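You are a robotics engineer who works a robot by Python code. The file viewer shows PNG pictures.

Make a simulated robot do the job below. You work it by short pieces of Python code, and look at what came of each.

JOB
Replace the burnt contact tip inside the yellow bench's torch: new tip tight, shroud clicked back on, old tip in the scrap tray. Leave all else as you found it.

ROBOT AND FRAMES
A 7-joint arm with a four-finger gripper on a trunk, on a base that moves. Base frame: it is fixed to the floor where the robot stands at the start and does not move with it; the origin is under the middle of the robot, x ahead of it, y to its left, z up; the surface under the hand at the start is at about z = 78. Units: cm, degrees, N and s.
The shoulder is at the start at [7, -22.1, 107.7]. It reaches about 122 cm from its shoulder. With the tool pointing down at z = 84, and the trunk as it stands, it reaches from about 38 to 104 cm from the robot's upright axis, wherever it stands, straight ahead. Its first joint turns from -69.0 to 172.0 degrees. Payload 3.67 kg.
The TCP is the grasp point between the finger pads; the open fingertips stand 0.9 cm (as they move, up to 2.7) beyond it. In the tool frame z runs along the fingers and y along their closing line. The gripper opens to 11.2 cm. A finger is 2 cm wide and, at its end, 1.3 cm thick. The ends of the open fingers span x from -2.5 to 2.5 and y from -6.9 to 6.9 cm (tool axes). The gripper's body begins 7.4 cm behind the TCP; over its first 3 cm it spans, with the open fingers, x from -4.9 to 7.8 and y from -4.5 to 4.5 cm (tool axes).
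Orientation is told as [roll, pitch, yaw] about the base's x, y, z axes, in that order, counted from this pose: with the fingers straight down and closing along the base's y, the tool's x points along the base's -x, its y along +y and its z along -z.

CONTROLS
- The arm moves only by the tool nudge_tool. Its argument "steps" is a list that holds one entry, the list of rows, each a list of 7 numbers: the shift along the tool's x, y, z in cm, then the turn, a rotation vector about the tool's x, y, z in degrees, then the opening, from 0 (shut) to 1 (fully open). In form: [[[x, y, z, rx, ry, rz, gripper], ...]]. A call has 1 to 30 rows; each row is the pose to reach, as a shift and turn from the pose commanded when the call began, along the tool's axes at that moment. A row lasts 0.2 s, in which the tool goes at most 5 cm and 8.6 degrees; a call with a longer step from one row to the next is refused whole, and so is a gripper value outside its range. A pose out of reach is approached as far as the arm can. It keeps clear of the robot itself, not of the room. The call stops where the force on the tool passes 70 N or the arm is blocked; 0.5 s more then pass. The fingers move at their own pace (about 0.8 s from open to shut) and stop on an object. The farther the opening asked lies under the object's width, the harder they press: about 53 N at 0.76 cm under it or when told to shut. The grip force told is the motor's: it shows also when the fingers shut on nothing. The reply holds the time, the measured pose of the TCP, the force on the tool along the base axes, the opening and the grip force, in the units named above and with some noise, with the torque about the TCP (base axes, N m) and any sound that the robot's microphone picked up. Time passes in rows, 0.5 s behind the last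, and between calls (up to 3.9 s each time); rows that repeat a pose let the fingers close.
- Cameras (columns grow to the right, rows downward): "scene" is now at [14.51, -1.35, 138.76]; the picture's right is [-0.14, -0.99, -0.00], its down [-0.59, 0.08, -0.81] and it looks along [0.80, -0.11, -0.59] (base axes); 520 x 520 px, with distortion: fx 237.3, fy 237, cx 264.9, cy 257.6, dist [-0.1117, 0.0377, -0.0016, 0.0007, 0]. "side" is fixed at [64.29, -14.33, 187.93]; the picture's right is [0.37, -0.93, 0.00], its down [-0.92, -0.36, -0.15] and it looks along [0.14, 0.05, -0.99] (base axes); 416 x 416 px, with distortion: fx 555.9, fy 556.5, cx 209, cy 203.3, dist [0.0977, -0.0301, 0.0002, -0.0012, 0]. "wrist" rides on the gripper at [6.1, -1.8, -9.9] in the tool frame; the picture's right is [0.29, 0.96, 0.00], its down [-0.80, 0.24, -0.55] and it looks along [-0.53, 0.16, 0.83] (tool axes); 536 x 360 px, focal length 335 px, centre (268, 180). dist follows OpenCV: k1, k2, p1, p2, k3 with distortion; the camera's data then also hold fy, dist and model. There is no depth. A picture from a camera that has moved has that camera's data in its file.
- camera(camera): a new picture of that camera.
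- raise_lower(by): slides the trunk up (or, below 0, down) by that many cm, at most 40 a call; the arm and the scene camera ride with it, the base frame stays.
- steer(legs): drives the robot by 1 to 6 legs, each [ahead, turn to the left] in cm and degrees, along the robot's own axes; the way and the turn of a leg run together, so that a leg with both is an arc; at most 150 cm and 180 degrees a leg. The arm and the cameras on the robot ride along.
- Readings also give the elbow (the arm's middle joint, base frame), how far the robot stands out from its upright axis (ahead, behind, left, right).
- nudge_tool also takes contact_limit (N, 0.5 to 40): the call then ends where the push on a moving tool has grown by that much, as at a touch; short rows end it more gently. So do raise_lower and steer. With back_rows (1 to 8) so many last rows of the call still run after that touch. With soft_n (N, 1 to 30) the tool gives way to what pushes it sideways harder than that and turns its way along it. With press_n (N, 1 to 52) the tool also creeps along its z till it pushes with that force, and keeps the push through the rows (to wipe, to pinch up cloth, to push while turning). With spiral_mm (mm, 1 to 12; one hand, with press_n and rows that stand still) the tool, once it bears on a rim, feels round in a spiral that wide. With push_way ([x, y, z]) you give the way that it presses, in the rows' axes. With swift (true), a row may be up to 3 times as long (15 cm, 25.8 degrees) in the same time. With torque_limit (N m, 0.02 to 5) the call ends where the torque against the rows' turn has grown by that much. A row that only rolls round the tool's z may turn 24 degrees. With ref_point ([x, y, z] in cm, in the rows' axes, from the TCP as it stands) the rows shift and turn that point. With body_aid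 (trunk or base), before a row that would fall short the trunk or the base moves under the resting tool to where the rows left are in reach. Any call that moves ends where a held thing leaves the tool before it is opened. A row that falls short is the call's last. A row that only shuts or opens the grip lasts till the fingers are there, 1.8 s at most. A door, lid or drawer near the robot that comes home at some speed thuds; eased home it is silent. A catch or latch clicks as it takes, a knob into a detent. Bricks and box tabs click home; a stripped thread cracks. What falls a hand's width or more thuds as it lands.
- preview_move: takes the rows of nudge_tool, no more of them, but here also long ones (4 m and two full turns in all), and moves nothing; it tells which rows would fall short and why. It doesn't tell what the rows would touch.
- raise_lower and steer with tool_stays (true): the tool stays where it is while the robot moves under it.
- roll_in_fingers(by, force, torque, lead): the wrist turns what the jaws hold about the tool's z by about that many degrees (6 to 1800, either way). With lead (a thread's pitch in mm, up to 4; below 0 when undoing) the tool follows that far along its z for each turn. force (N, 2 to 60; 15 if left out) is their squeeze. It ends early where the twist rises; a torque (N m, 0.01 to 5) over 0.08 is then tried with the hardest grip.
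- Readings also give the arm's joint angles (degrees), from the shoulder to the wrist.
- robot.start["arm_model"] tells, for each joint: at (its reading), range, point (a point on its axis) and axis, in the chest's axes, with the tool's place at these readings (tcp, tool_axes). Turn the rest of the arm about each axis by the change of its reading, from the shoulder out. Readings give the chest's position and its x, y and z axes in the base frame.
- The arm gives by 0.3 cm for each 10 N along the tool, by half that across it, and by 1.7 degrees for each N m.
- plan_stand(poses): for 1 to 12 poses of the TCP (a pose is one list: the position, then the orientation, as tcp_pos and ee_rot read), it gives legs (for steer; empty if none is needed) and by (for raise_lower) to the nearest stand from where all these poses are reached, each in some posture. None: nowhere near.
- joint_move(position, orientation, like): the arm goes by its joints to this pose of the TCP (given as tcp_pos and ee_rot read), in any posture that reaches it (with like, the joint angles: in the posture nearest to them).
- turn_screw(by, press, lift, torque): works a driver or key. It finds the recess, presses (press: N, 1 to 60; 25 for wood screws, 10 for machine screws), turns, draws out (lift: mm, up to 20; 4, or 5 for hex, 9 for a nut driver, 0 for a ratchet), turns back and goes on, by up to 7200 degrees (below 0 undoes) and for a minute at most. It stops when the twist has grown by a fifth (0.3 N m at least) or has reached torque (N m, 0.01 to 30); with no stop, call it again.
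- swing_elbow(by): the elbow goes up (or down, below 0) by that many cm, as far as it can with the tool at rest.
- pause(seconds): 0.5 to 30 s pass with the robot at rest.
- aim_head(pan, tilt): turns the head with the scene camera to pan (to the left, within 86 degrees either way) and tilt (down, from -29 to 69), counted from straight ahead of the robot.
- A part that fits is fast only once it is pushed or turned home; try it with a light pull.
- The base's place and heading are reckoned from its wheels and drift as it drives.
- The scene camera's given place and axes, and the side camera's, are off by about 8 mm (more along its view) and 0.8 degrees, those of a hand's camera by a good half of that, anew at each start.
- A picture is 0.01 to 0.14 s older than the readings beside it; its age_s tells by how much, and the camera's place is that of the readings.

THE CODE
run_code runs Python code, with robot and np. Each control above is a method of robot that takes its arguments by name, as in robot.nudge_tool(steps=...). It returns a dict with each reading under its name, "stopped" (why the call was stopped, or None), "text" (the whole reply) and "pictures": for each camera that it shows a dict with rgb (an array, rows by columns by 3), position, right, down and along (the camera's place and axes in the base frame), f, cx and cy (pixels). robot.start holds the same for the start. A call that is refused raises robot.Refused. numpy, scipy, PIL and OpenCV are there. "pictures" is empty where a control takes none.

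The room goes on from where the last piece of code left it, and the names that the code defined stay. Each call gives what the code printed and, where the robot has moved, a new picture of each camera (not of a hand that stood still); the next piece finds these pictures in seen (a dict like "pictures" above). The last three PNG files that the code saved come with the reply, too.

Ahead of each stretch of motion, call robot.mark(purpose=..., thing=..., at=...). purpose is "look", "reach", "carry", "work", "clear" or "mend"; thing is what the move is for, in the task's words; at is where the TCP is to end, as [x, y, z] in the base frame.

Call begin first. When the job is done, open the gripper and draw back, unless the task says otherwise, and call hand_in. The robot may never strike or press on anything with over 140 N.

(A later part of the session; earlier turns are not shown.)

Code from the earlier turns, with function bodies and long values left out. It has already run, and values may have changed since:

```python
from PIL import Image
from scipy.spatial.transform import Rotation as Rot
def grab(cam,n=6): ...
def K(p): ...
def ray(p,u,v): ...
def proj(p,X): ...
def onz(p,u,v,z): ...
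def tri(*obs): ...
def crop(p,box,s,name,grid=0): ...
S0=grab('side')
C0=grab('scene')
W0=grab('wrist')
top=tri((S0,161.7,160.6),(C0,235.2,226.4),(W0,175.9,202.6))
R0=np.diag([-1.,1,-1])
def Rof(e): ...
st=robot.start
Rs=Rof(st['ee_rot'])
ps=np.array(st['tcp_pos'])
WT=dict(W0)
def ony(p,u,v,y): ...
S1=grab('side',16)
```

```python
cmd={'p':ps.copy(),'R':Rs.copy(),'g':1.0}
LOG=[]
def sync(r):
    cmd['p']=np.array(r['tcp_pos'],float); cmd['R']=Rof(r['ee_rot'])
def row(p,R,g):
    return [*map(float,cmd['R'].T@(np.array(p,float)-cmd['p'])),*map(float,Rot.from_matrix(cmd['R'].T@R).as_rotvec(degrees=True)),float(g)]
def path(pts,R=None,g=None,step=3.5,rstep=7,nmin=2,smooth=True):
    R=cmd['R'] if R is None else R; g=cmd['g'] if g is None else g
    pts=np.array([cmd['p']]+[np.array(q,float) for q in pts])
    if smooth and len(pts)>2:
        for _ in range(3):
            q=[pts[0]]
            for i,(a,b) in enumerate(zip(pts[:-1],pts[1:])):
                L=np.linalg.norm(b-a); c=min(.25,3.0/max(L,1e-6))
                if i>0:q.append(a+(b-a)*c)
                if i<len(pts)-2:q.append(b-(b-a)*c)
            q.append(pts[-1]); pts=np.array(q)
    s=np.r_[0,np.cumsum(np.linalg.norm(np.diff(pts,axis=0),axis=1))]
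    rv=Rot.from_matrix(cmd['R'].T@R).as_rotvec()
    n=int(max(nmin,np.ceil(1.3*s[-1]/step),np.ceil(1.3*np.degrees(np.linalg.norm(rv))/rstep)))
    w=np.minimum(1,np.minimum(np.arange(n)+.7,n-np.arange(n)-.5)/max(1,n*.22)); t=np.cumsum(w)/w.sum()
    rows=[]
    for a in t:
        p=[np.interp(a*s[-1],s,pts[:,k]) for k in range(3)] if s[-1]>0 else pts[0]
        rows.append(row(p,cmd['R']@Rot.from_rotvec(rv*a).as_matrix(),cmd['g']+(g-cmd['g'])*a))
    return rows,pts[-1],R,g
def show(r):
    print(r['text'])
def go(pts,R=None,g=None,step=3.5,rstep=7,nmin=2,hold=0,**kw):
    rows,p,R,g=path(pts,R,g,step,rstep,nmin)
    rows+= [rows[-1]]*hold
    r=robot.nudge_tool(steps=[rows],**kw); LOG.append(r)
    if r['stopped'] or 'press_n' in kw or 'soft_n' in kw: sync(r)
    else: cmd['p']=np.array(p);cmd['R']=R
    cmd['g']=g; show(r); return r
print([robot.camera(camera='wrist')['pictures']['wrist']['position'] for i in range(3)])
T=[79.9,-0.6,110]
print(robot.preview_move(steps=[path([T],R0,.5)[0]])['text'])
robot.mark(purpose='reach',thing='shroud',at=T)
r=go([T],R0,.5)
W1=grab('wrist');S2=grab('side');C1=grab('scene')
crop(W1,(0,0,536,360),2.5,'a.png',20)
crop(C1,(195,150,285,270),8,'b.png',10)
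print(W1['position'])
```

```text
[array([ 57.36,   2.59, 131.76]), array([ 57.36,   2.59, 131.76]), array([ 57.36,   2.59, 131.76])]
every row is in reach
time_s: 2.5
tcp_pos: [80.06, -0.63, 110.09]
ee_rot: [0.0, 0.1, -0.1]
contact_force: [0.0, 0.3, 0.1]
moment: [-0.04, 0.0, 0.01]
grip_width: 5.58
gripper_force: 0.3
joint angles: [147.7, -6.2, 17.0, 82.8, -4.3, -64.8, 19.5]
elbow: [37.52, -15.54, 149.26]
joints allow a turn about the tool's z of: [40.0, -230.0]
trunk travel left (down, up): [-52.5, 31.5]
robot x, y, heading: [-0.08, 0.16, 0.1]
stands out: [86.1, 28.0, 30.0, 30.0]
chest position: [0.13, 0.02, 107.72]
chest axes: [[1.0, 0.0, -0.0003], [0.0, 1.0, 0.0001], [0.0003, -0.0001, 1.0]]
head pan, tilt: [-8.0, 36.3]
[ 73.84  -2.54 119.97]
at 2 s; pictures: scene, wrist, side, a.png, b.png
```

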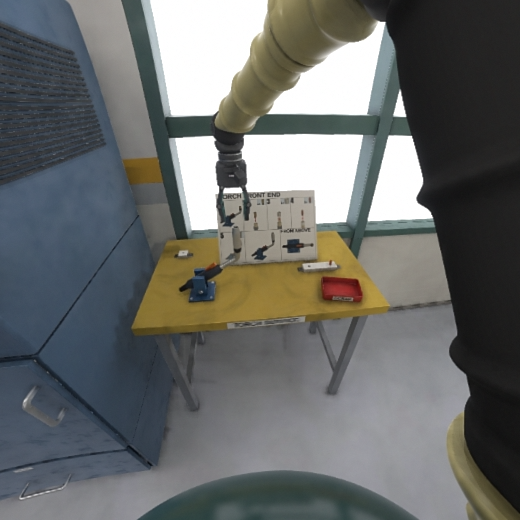

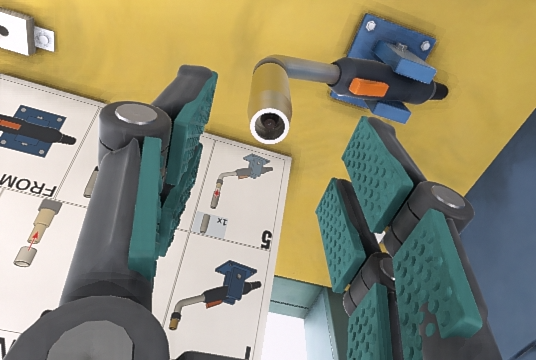

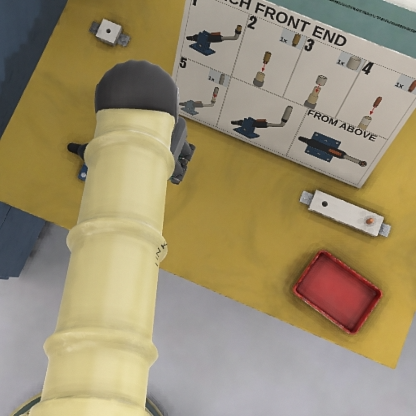

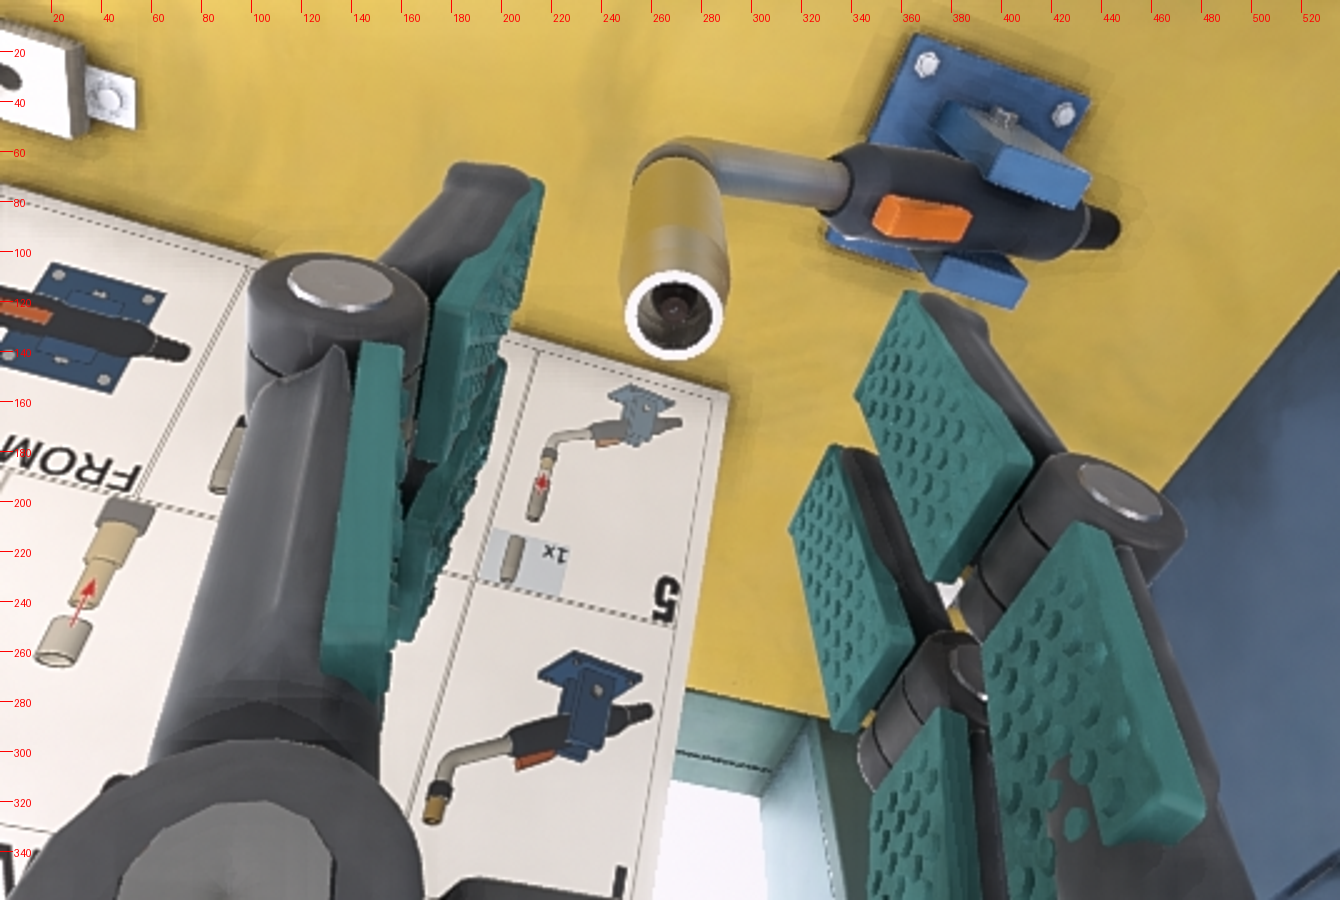

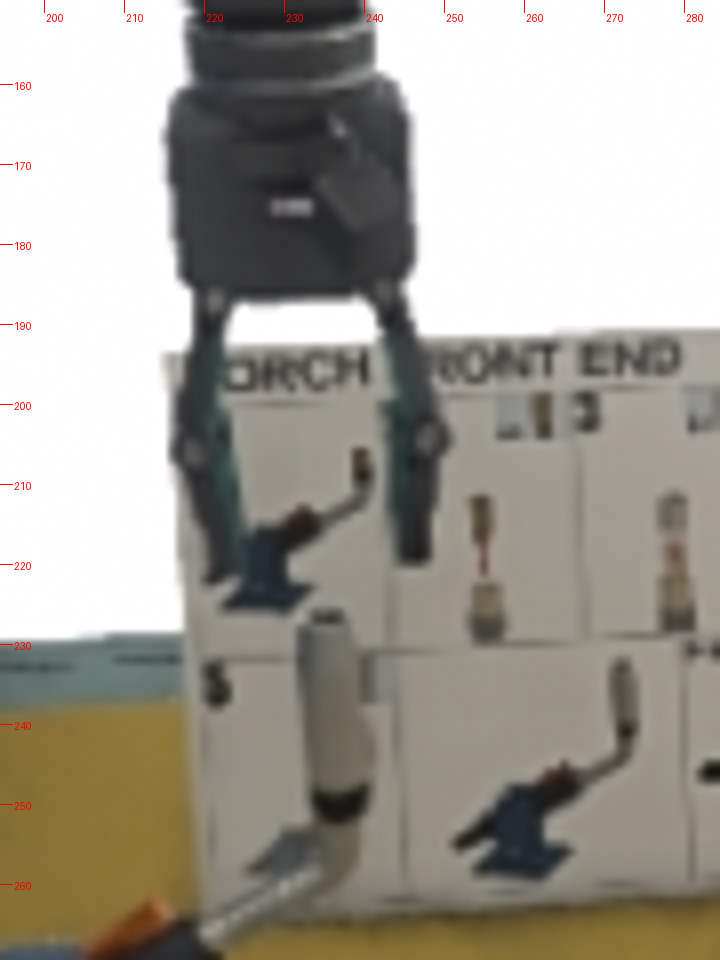

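```python
for k in ('right','down','along'): print(k,W0[k],W1[k])
crop(W1,(235,45,305,155),9,'a.png',10)
crop(W1,(305,105,425,300),6,'b.png',10)
crop(W1,(320,5,455,130),8,'c.png',10)
```

```text
right [-2.877e-01  9.577e-01  6.000e-04] [-2.878e-01  9.577e-01 -1.000e-04]
down [0.7969 0.2391 0.5548] [0.7975 0.2398 0.5537]
along [ 0.5312  0.1601 -0.832 ] [ 0.5302  0.1593 -0.8328]
at 2 s; pictures: a.png, b.png, c.png
```

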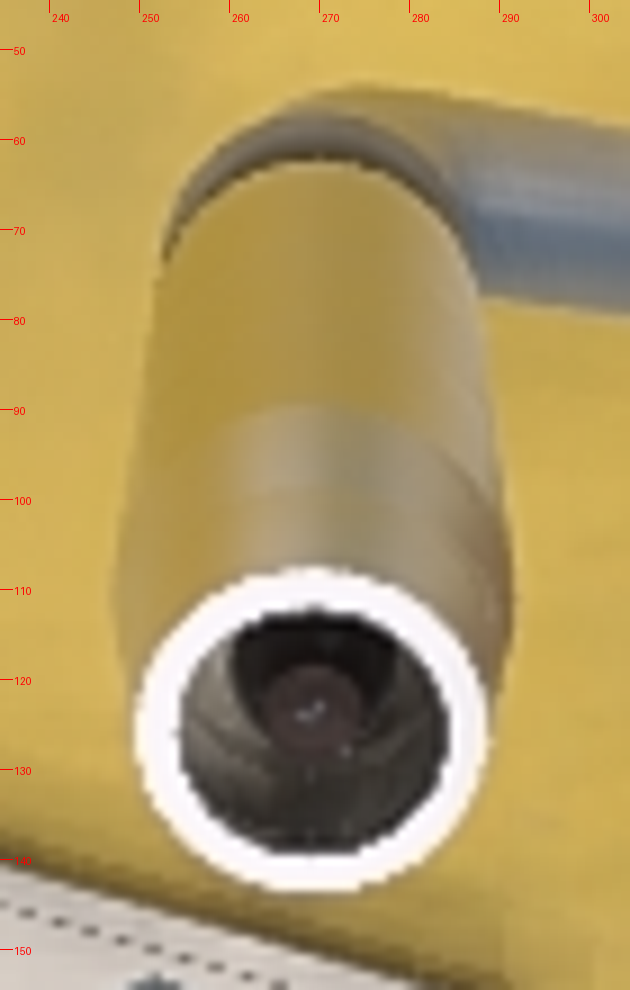

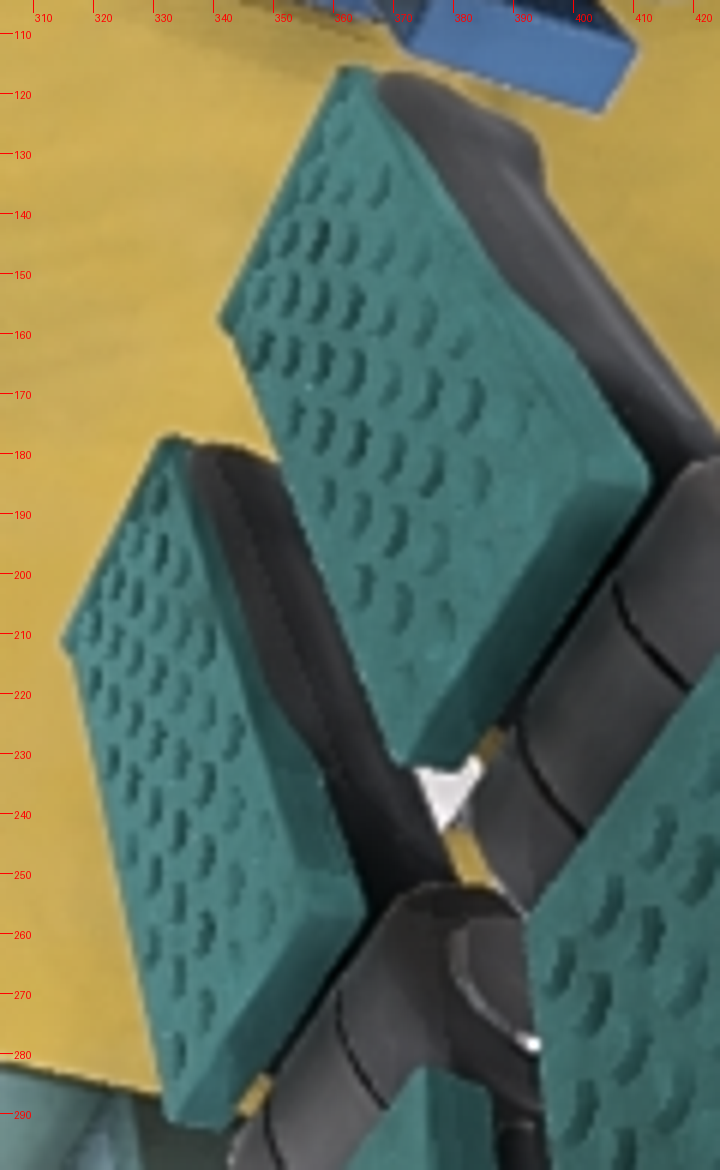

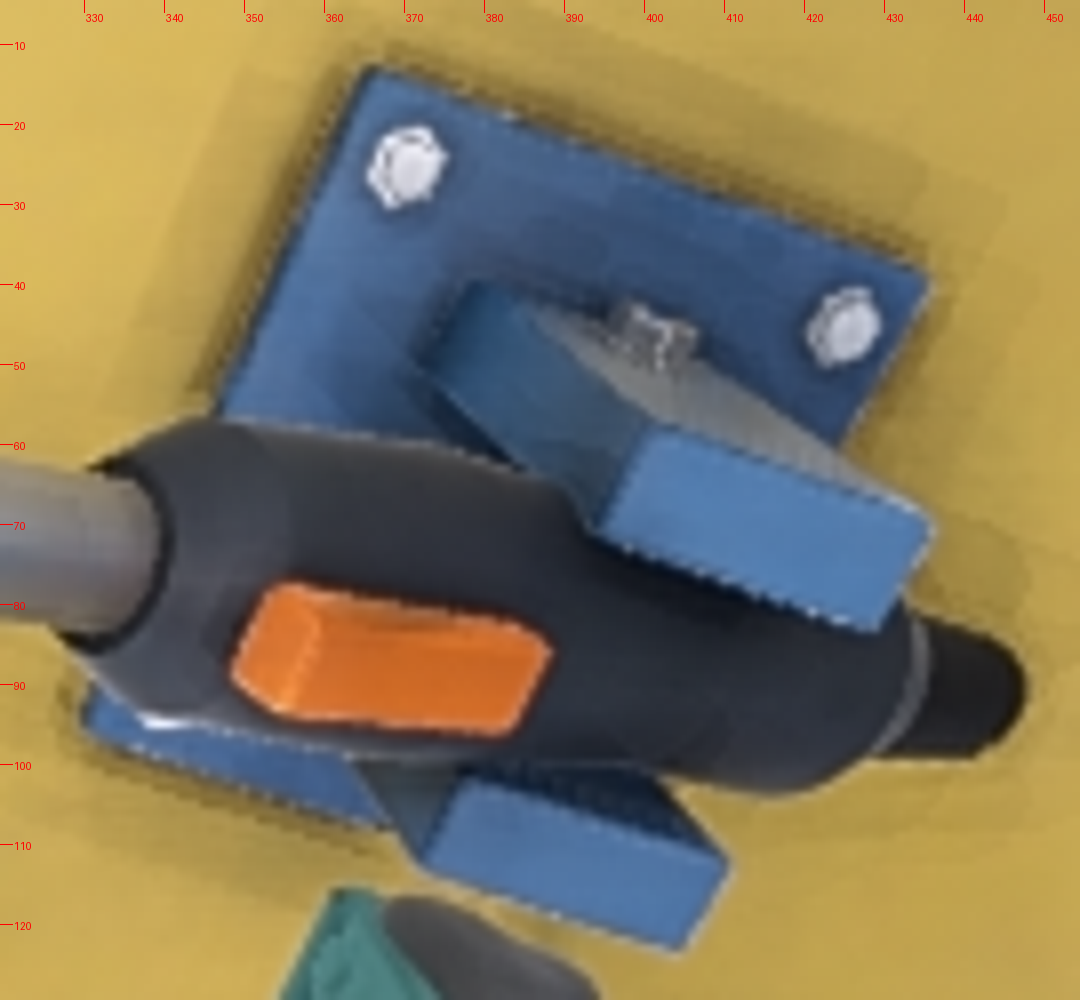

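```python
crop(W0,(370,145,536,358),5.5,'a.png',10)
crop(W0,(60,45,140,205),7,'b.png',10)
crop(W1,(150,55,300,270),5.5,'c.png',10)
```

```text
at 2 s; pictures: a.png, b.png, c.png
```

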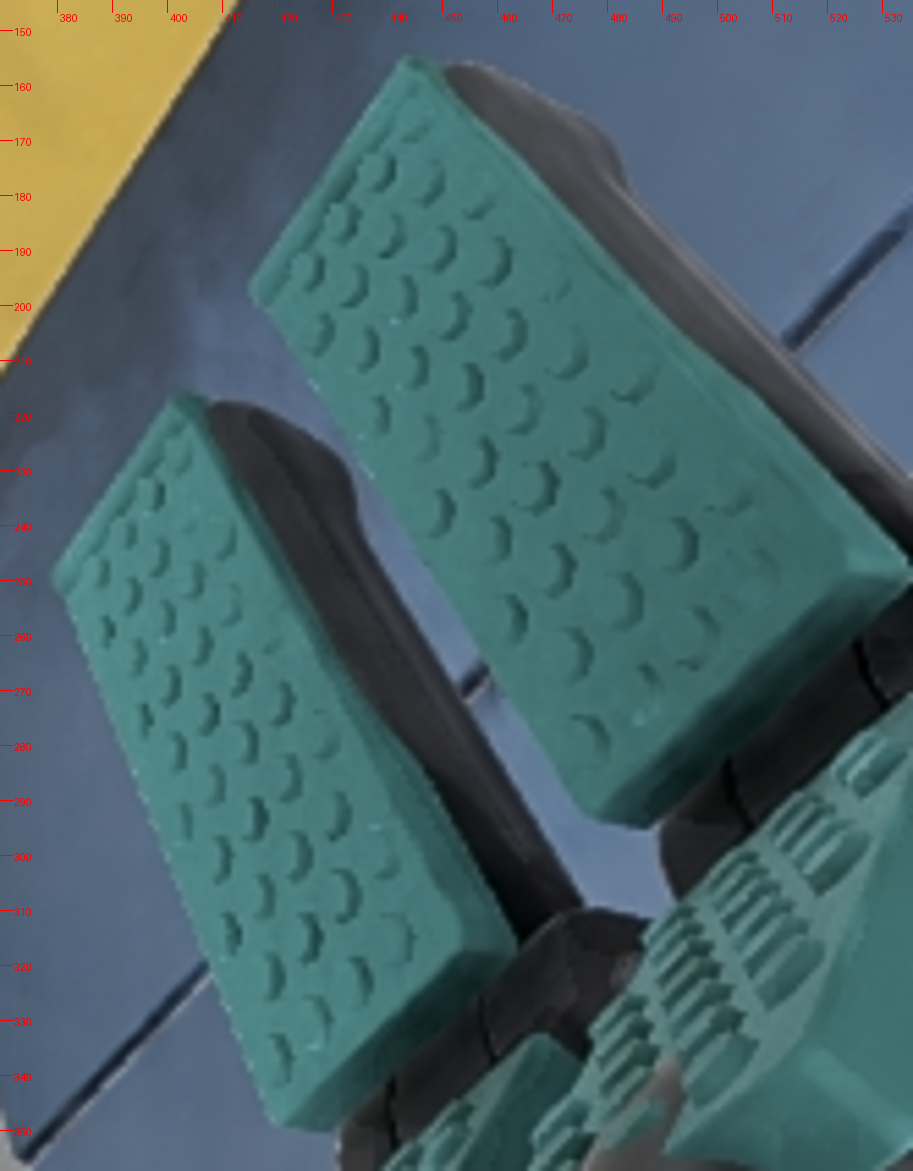

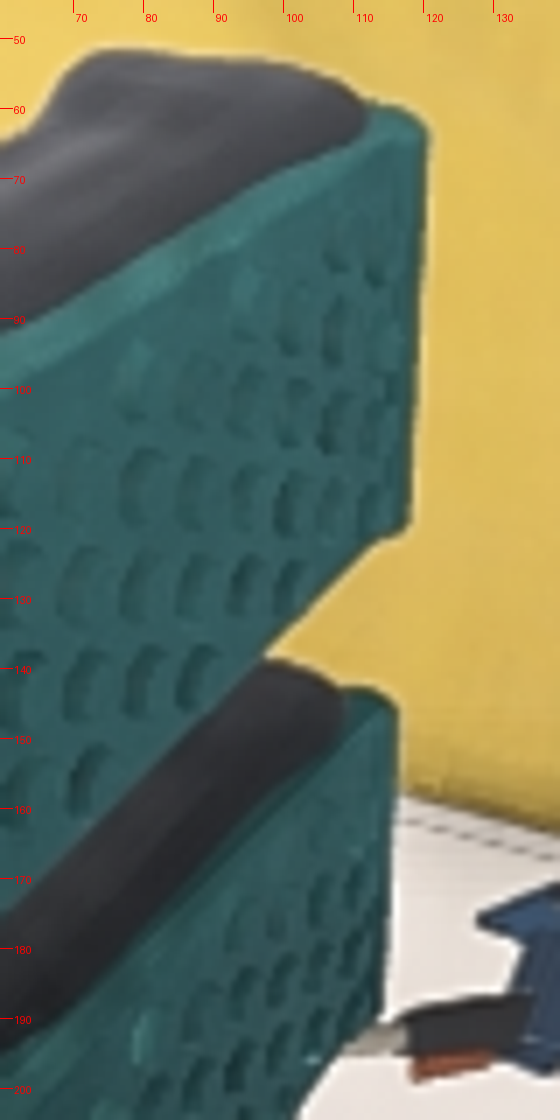

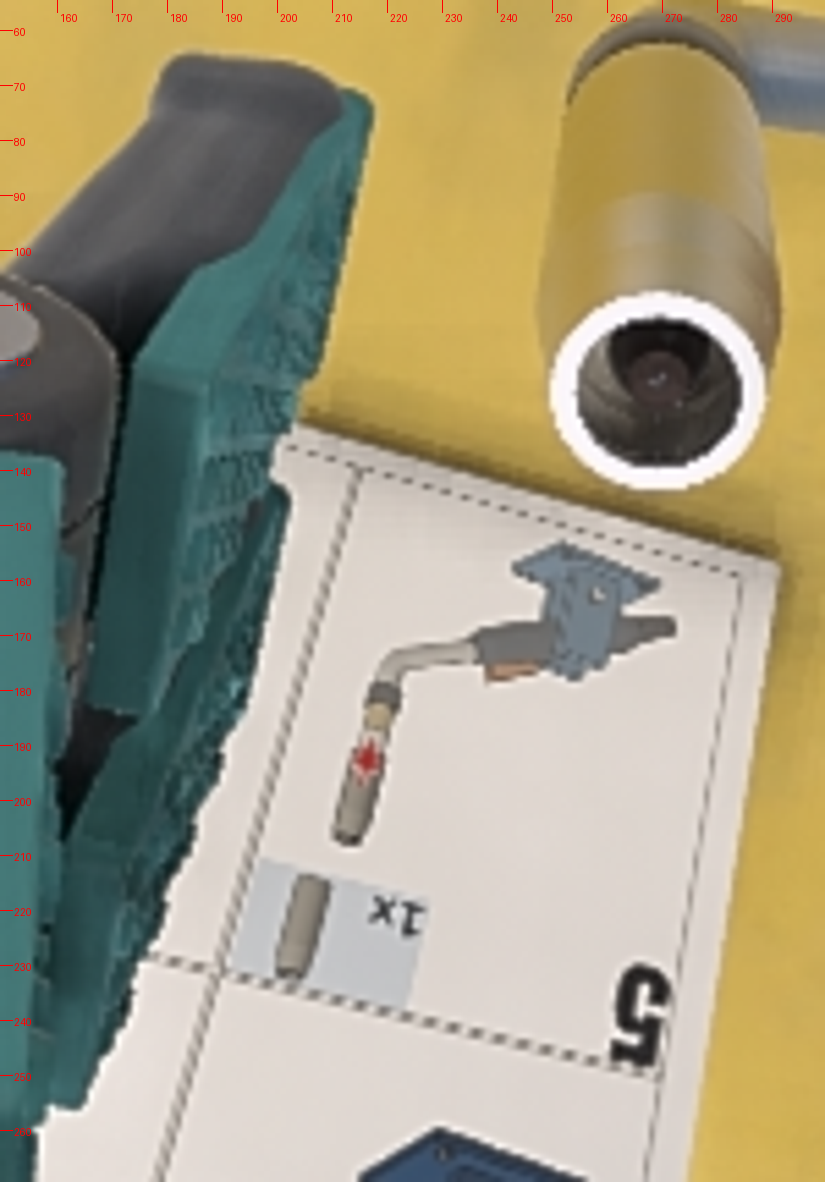

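```python
from scipy.optimize import least_squares
def Rc(p): 
    M=np.stack([p['right'],p['down'],p['along']],1); U,_,Vt=np.linalg.svd(M); return U@Vt
Rm=np.stack([[0.2877,0.9577,0],[-0.7972,0.2395,-0.5542],[-0.5307,0.1594,0.8324]],1); U,_,Vt=np.linalg.svd(Rm); Rm=U@Vt
pm=np.array([6.15,-1.9,-9.9])
def toolpose(p):
    R=Rc(p)@Rm.T; return p['position']-R@pm,R
def adj(p,e):
    q=dict(p);R=Rc(p); q['position']=p['position']+R@e[:3]; R=R@Rot.from_rotvec(np.radians(e[3:])).as_matrix()
    q['right'],q['down'],q['along']=R[:,0],R[:,1],R[:,2]; return q
WTn=dict(W0); WTn['position']=pm; WTn['right'],WTn['down'],WTn['along']=Rm.T
views={'W0':W0,'W1':W1,'S':S0,'C':C0}
obs={'top':{'W0':(175.8,202.8),'W1':(269.2,125.6),'S':(161.9,160.9),'C':(235.2,226.4)},
 'b1':{'W0':(278.7,105.8),'W1':(370.5,25.2),'S':(115.4,187.8),'C':(210.8,296.8)},
 'b2':{'W0':(318.2,118),'W1':(425.2,45.3),'S':(82.8,174.4),'C':(190.8,298)},
 'sm':{'W0':(299,247.7),'S':(108,30.4),'C':(182.9,252)},
 'j1':{'W0':(298.4,174.4),'W1':(404.6,123.6),'S':(98.3,132.5)},
 'j2':{'W0':(275.2,167.8),'W1':(372,112.6)},
 'j3':{'W0':(311.8,143),'W1':(436.3,70),'S':(83.3,164),'C':(191.6,278.6)},
 'j4':{'W0':(286.8,135.8),'W1':(401,57.3)},
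 'cBL':{'W0':(235.6,188.6),'W1':(291,157.3),'S':(166,108.5)},
 'hole':{'S':(324.2,203.3),'C':(308.8,265.8),'W1':(0,29.5)},
 'ntip':{'S':(370.8,219.8),'C':(330.4,260.2)},
 'cBR':{'S':(359,187),'C':(317,259.5)},
}
# finger corners: (opening key, side, index 0..3, u, v)
fing=[(11.2,1,0,443.8,154.6),(11.2,1,1,414.6,196.6),(11.2,1,2,401.4,216),(11.2,1,3,379,249.3),
      (11.2,-1,0,120.7,62.3),(11.2,-1,1,118,119.7),(11.2,-1,2,116.4,145.3),
      (5.58,1,0,361,115.6),(5.58,1,1,340.7,157.6),(5.58,1,2,331.7,177),(5.58,1,3,314.4,211),(5.58,-1,0,217.6,73),(5.58,-1,1,207.5,122),(5.58,-1,2,202.3,144)]
def bundle():
    names=list(obs); ws=sorted({f[0] for f in fing}); wv=[k for k in views if k[0]=='W']
    X0=[tri(*[(views[v],*uv) for v,uv in obs[n].items()])[0] for n in names]
    x0=np.r_[np.zeros(18),2.45,.52,0,np.ones(len(ws))*1.5,np.zeros(3*len(wv)),np.ravel(X0)]
    def unpack(x):
        E={'W':x[:6],'S':x[6:12],'C':x[12:18]};i=21+len(ws)
        return E,x[18:21],dict(zip(ws,x[21:i])),dict(zip(wv,x[i:i+3*len(wv)].reshape(-1,3))),dict(zip(names,x[i+3*len(wv):].reshape(-1,3)))
    def res(x):
        E,(a,b,dl),zs,dp,X=unpack(x); r=[]
        V={k:adj(v,E[k[0]]) for k,v in views.items()}
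        for k in wv: V[k]['position']=V[k]['position']+dp[k]; r+=list(dp[k]/.05)
        for n in names:
            for v,uv in obs[n].items(): r+=list((proj(V[v],X[n])[0]-uv)/.5)
        w=adj(WTn,E['W'])
        for (o,s,i,u,v) in fing: r+=list((proj(w,[[a,b,-b,-a][i],s*(o/2+dl),zs[o]])[0]-(u,v))/1.0)
        r+=list(E['W']/[.3,.3,.4,.35,.35,.35])+list(E['S']/[.6,.6,1,.6,.6,.6])+list(E['C']/[.6,.6,1,.6,.6,.6])
        r+=[(a-2.45)/.06,(b-.52)/.06,dl/.1,(zs[11.2]-.85)/.15]
        return np.array(r)
    s=least_squares(res,x0,loss='soft_l1',f_scale=2); E,fp,zs,dp,X=unpack(s.x)
    sd=unpack(np.sqrt(np.diag(np.linalg.inv(s.jac.T@s.jac))))
    print('cost',s.cost,len(s.fun),'max',np.abs(s.fun).max().round(1));print({k:v.round(2) for k,v in E.items()},sd[0]['W'].round(2),fp.round(2),{k:round(v,2) for k,v in zs.items()},{k:v.round(2) for k,v in dp.items()})
    for n in names: print(n,X[n].round(2),sd[4][n].round(2))
    return E,X,s
E,X,sol=bundle()
print(toolpose(W0)[0],toolpose(W1)[0])
```

```text
cost 16.549964671277877 128 max 3.4
{'W': array([-0.09, -0.4 ,  0.03, -0.49, -0.17, -0.05]), 'S': array([ 0.39, -0.27,  0.43,  0.39,  0.01, -0.15]), 'C': array([-0.18, -0.26,  0.13,  0.68, -0.34, -0.27])} [0.05 0.09 0.14 0.19 0.2  0.12] [2.48 0.51 0.02] {5.58: np.float64(2.43), 11.2: np.float64(0.8)} {'W0': array([0.02, 0.02, 0.03]), 'W1': array([-0.02, -0.02, -0.03])}
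top [ 80.43  -0.65 104.19] [0.13 0.06 0.27]
b1 [76.69 10.03 78.93] [0.15 0.16 0.35]
b2 [76.81 17.04 78.95] [0.16 0.19 0.34]
sm [106.09  23.99  79.55] [0.35 0.28 0.5 ]
j1 [83.89 15.42 86.68] [0.17 0.2  0.36]
j2 [83.6  11.43 86.97] [0.16 0.18 0.38]
j3 [77.84 15.38 86.97] [0.13 0.17 0.29]
j4 [77.73 11.41 87.19] [0.13 0.16 0.33]
cBL [95.72  7.19 78.2 ] [0.28 0.19 0.53]
hole [ 88.85 -29.33  79.63] [0.22 0.27 0.49]
ntip [ 88.72 -38.3   81.63] [0.29 0.35 0.64]
cBR [ 94.93 -34.85  77.86] [0.34 0.33 0.68]
[ 63.51540314   4.49798857 121.86489556] [ 79.98395918  -0.64172728 110.06591871]
at 2 s; pictures: none, as the robot has not moved
```

```python
from PIL import ImageDraw
def cal(p,k='W'): return adj(p,E[k])
def linedist(o,r,c,a):
    n=np.cross(r,a); return abs((o-c)@n)/np.linalg.norm(n)
def circ(c,a,rad,n=60):
    a=np.array(a,float)/np.linalg.norm(a);u=np.cross(a,[1,0,0.]);u/=np.linalg.norm(u);v=np.cross(a,u);t=np.linspace(0,2*np.pi,n)
    return np.array(c)+rad*(np.outer(np.cos(t),u)+np.outer(np.sin(t),v))
def over(p,box,s,name,curves,grid=10):
    crop(p,box,s,name,grid); im=Image.open(name).convert('RGB'); d=ImageDraw.Draw(im)
    for c in curves:
        uv=(proj(p,c)-box[:2]+.5)*s
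        if len(uv)==1: d.ellipse([*(uv[0]-3),*(uv[0]+3)],outline=(0,255,0))
        else: d.line([tuple(q) for q in uv],fill=(0,255,0))
    im.save(name)
w0,w1,s0,c0=cal(W0),cal(W1),cal(S0,'S'),cal(C0,'C')
sil=[(w1,252.4,75),(w1,250,90),(w1,247.8,102),(w1,287.7,78),(w1,289.6,92),(w1,291,102),(w0,181,160.5),(w0,175.2,175),(w0,170.6,186),(w0,199.3,168),(w0,196,179),(w0,193,188),(s0,173.3,171),(s0,171.5,164),(s0,156.3,168),(s0,158.5,173)]
arc=[(w1,270,62.3),(w1,260,65.3),(w1,280,65.5),(w1,255,70.3),(w1,285,71),(w0,189,157.3),(w0,195,159.6),(w0,184,158.2)]
def f(x):
    a=np.array([x[0],x[1],1]);a/=np.linalg.norm(a);c=X['top']+[x[4],x[5],0];r=[]
    for p,u,v in sil: r.append((linedist(*ray(p,u,v),c,a)-x[2])/(.03 if p is not s0 else .08))
    b=c-a*x[3]
    for p,u,v in arc:
        o,d=ray(p,u,v);q=o+d*((b-o)@a)/(d@a); r.append((np.linalg.norm(q-b)-x[2])/.03)
    o,d=ray(c0,237,249.2); q=b+np.array([-x[2],0,0]); r.append(np.linalg.norm(np.cross(q-o,d))/.2)
    return r+[x[4]/.03,x[5]/.03]
s=least_squares(f,[0,0,1.2,7.5,0,0]); print(s.x.round(3),np.round(s.fun,1),np.sqrt(np.diag(np.linalg.inv(s.jac.T@s.jac))).round(3))
ax=np.array([s.x[0],s.x[1],1]);ax/=np.linalg.norm(ax)
cv=[circ(X['top'],ax,1.0),circ(X['top']-ax*s.x[3],ax,s.x[2]),circ(X['top']-ax*1.5,ax,s.x[2])]
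over(w1,(235,45,305,155),8,'a.png',cv);over(w0,(150,130,230,220),9,'b.png',cv);over(c0,(215,215,260,270),14,'c.png',cv)
```

```text
[-4.000e-03 -2.000e-03  1.199e+00  7.347e+00 -6.000e-03  1.800e-02] [ 0.3  0.8  1.6  1.5  1.1  1.   0.3 -1.1 -1.4 -1.6 -0.5 -0.7 -0.   0.6
  0.6  0.6 -1.  -1.1 -0.4 -0.8  0.1  1.  -0.8  1.   1.2 -0.2  0.6] [0.005 0.003 0.009 0.054 0.028 0.018]
at 2 s; pictures: a.png, b.png, c.png
```

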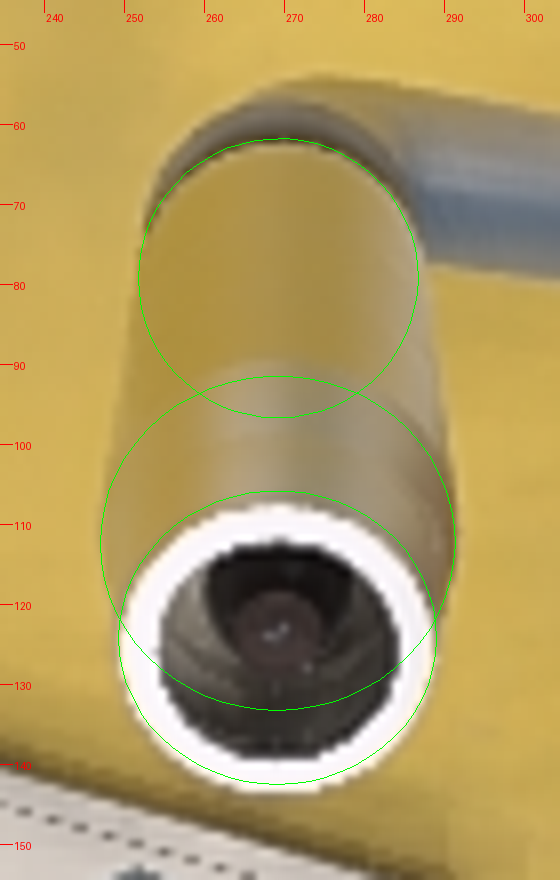

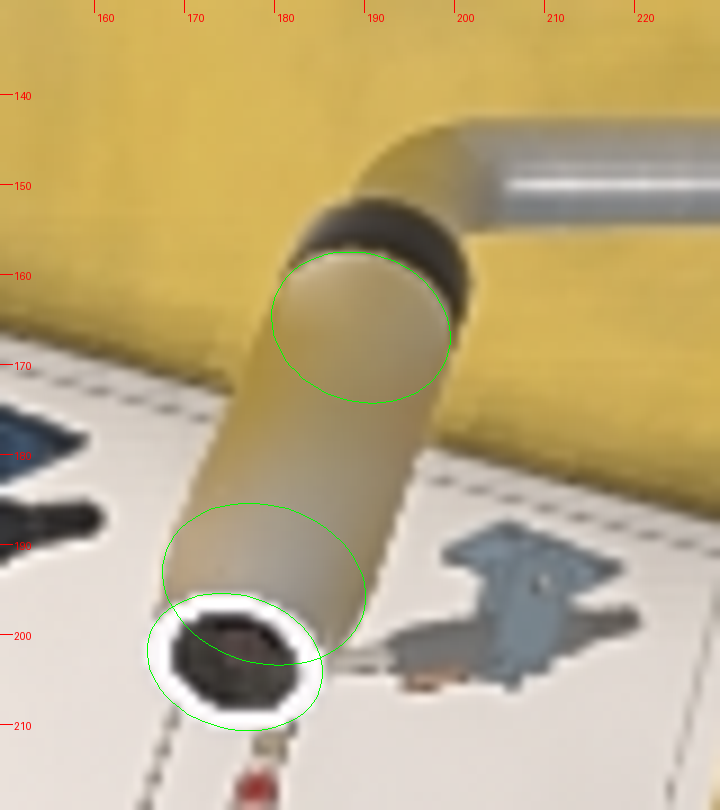

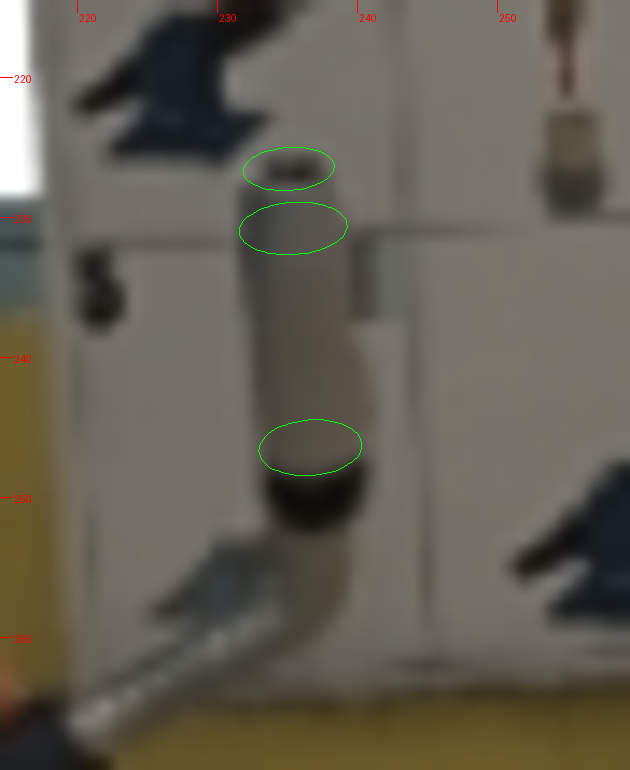

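```python
cmd['p']=cmd['p']+[0.08,-0.03,0.06]   # bookkeeping: mean measured minus assumed
T=[80.43,-0.65,102.2]
robot.mark(purpose='reach',thing='shroud',at=T)
r=go([T],R0,.36,step=2.5)
W2=grab('wrist');C2=grab('scene')
print(toolpose(W2)[0])
over(cal(W2),(150,60,420,330),4,'a.png',cv+[np.array([T])])
crop(C2,(205,190,275,280),10,'b.png',10)
```

```text
time_s: 4.5
tcp_pos: [80.41, -0.79, 102.09]
ee_rot: [0.0, 0.0, -0.1]
contact_force: [-0.6, -0.8, 0.8]
moment: [0.0, 0.02, 0.0]
grip_width: 3.98
gripper_force: 0.0
joint angles: [143.7, -7.1, 16.1, 85.9, -4.6, -57.5, 19.6]
elbow: [40.35, -14.48, 146.97]
joints allow a turn about the tool's z of: [40.0, -230.0]
trunk travel left (down, up): [-52.5, 31.5]
robot x, y, heading: [-0.08, 0.16, 0.1]
stands out: [86.8, 28.0, 30.0, 30.0]
chest position: [0.1, 0.03, 107.72]
chest axes: [[1.0, 0.0, 0.0], [0.0, 1.0, 0.0001], [0.0, -0.0001, 1.0]]
head pan, tilt: [-8.0, 36.3]
[ 80.31213251  -0.66610179 102.29159727]
at 4 s; pictures: scene, wrist, side, a.png, b.png
```

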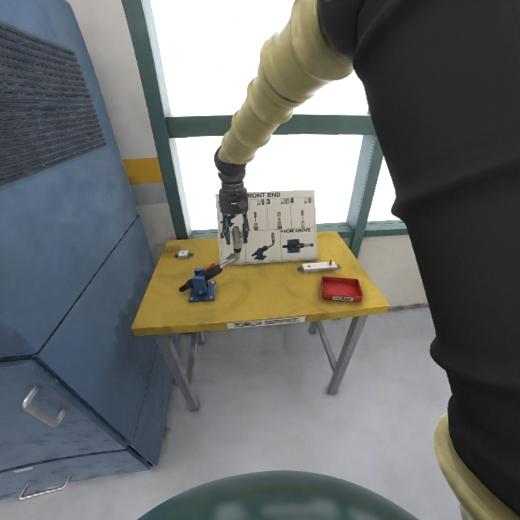

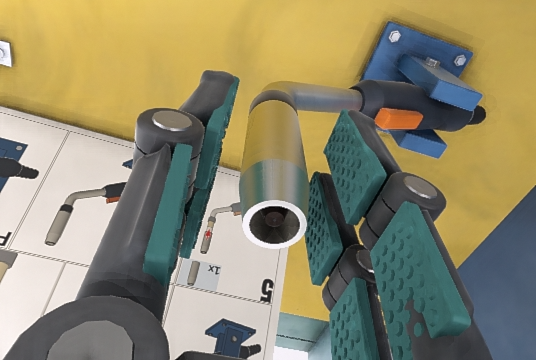

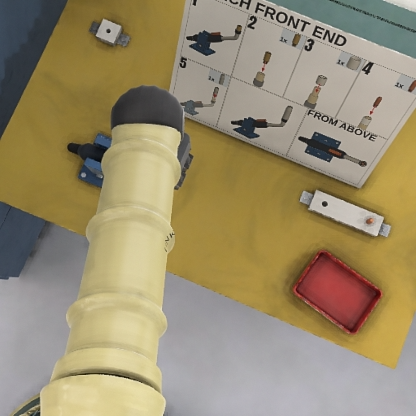

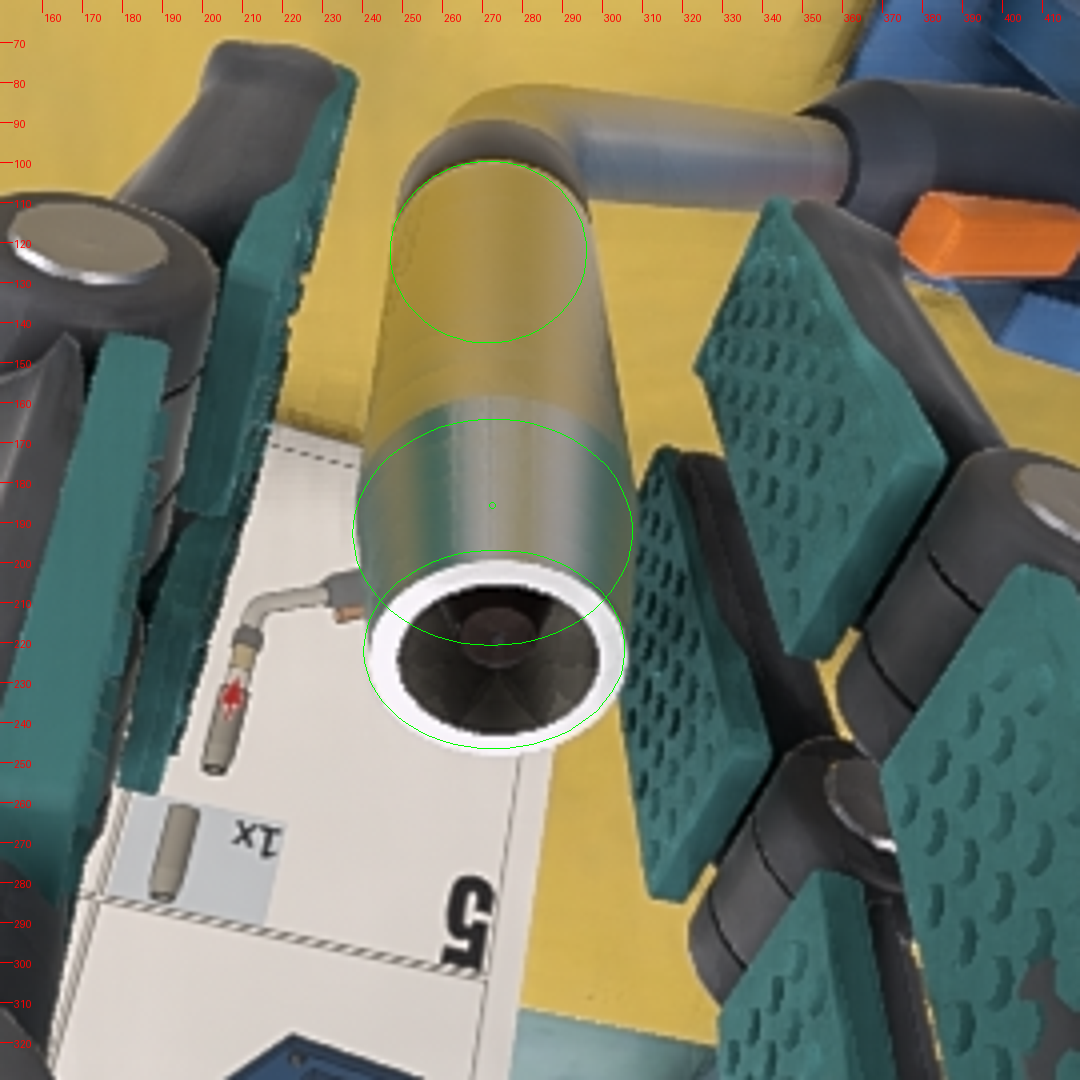

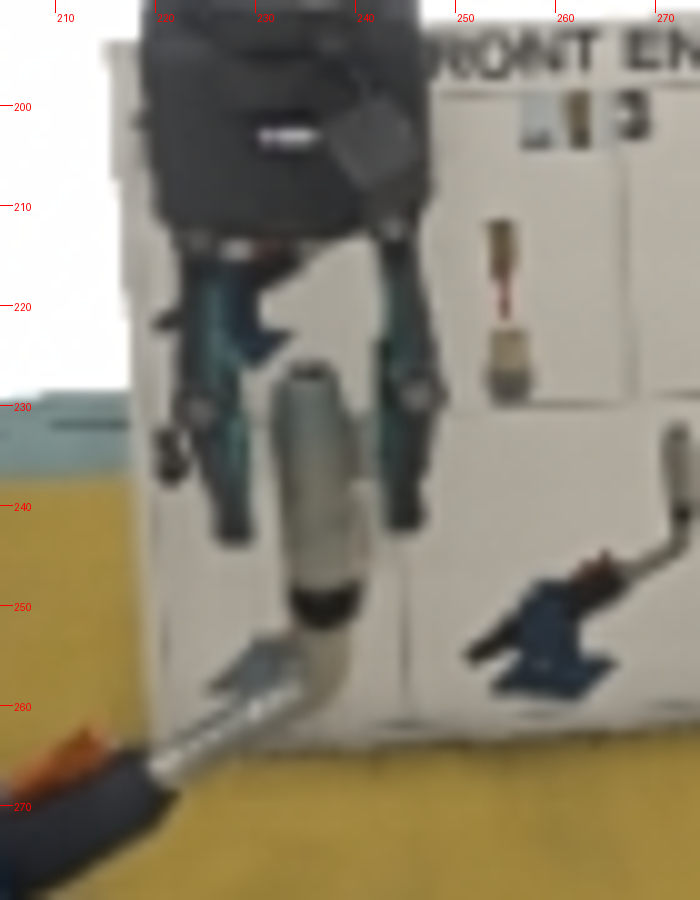

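```python
robot.mark(purpose='reach',thing='shroud',at=T)
r=robot.nudge_tool(steps=[[[0,0,0,0,0,0,.12]]]); cmd['g']=.12; show(r)
W3=grab('wrist'); print(toolpose(W3)[0])
over(cal(W3),(150,60,420,330),4,'a.png',cv)
```

```text
time_s: 5.0
tcp_pos: [80.48, -0.56, 102.21]
ee_rot: [0.0, 0.1, -0.1]
contact_force: [-0.2, 0.4, 0.8]
mean force: [0.26, -0.07, 0.37]
moment: [-0.07, 0.02, -0.03]
grip_width: 2.29
gripper_force: 44.6
joint angles: [143.7, -7.2, 16.1, 85.8, -4.6, -57.5, 19.7]
elbow: [40.22, -14.65, 147.3]
joints allow a turn about the tool's z of: [40.0, -230.0]
trunk travel left (down, up): [-52.5, 31.5]
robot x, y, heading: [-0.08, 0.16, 0.1]
stands out: [86.8, 28.0, 30.0, 30.0]
chest position: [0.12, 0.02, 107.72]
chest axes: [[1.0, 0.0, -0.0002], [0.0, 1.0, 0.0002], [0.0002, -0.0002, 1.0]]
head pan, tilt: [-8.0, 36.3]
[ 80.40575265  -0.6703365  102.31159704]
at 5 s; pictures: scene, wrist, side, a.png
```

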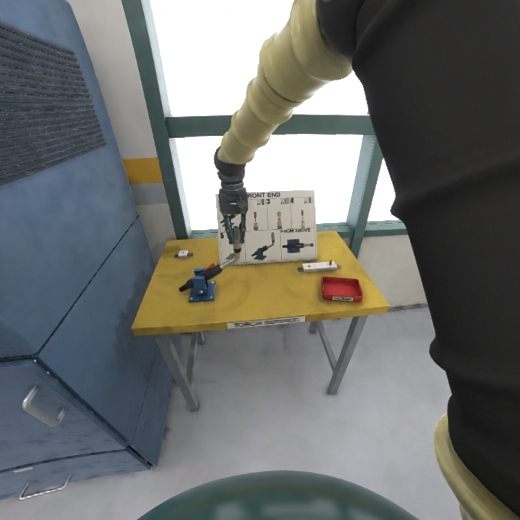

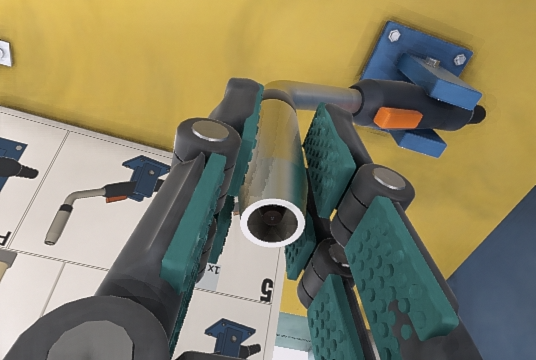

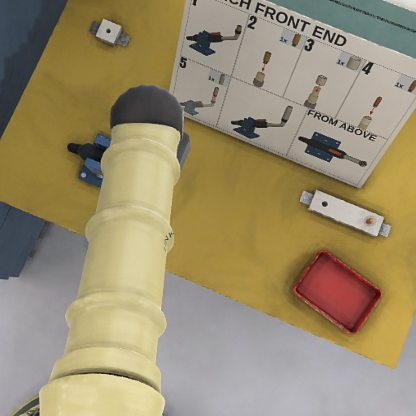

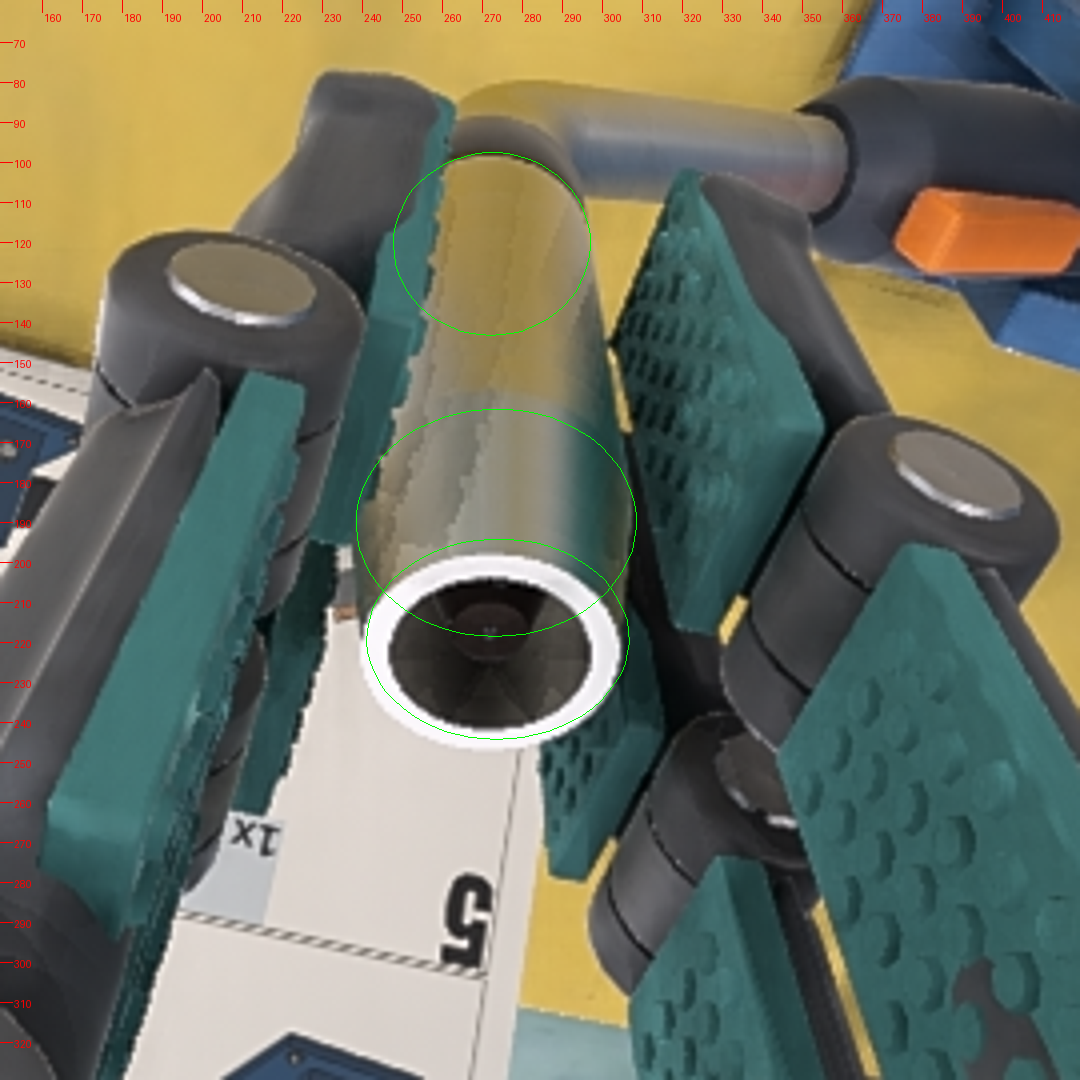

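```python
G_SH=np.array(T)
T=[80.43,-0.65,104.7]
robot.mark(purpose='work',thing='shroud',at=T)
r=go([T],R0,.12,step=.5,contact_limit=40)
W4=grab('wrist');C4=grab('scene'); print(toolpose(W4)[0])
crop(W4,(150,60,420,330),4,'a.png',10)
crop(C4,(205,190,275,280),10,'b.png',10)
```

```text
time_s: 6.7
tcp_pos: [80.15, -0.52, 104.68]
ee_rot: [0.0, 0.1, -0.1]
contact_force: [0.3, -0.8, -1.2]
moment: [-0.01, 0.01, 0.0]
grip_width: 2.29
gripper_force: 44.8
joint angles: [145.0, -7.0, 16.4, 84.9, -4.4, -59.8, 19.5]
elbow: [39.27, -14.76, 148.03]
joints allow a turn about the tool's z of: [40.0, -230.0]
trunk travel left (down, up): [-52.5, 31.5]
robot x, y, heading: [-0.08, 0.16, 0.1]
stands out: [86.6, 28.0, 30.0, 30.0]
chest position: [0.11, 0.03, 107.72]
chest axes: [[1.0, 0.0, -0.0001], [0.0, 1.0, 0.0001], [0.0001, -0.0001, 1.0]]
head pan, tilt: [-8.0, 36.3]
heard: pop
[ 80.32305863  -0.51115768 104.74312683]
at 7 s; pictures: scene, wrist, side, a.png, b.png
```

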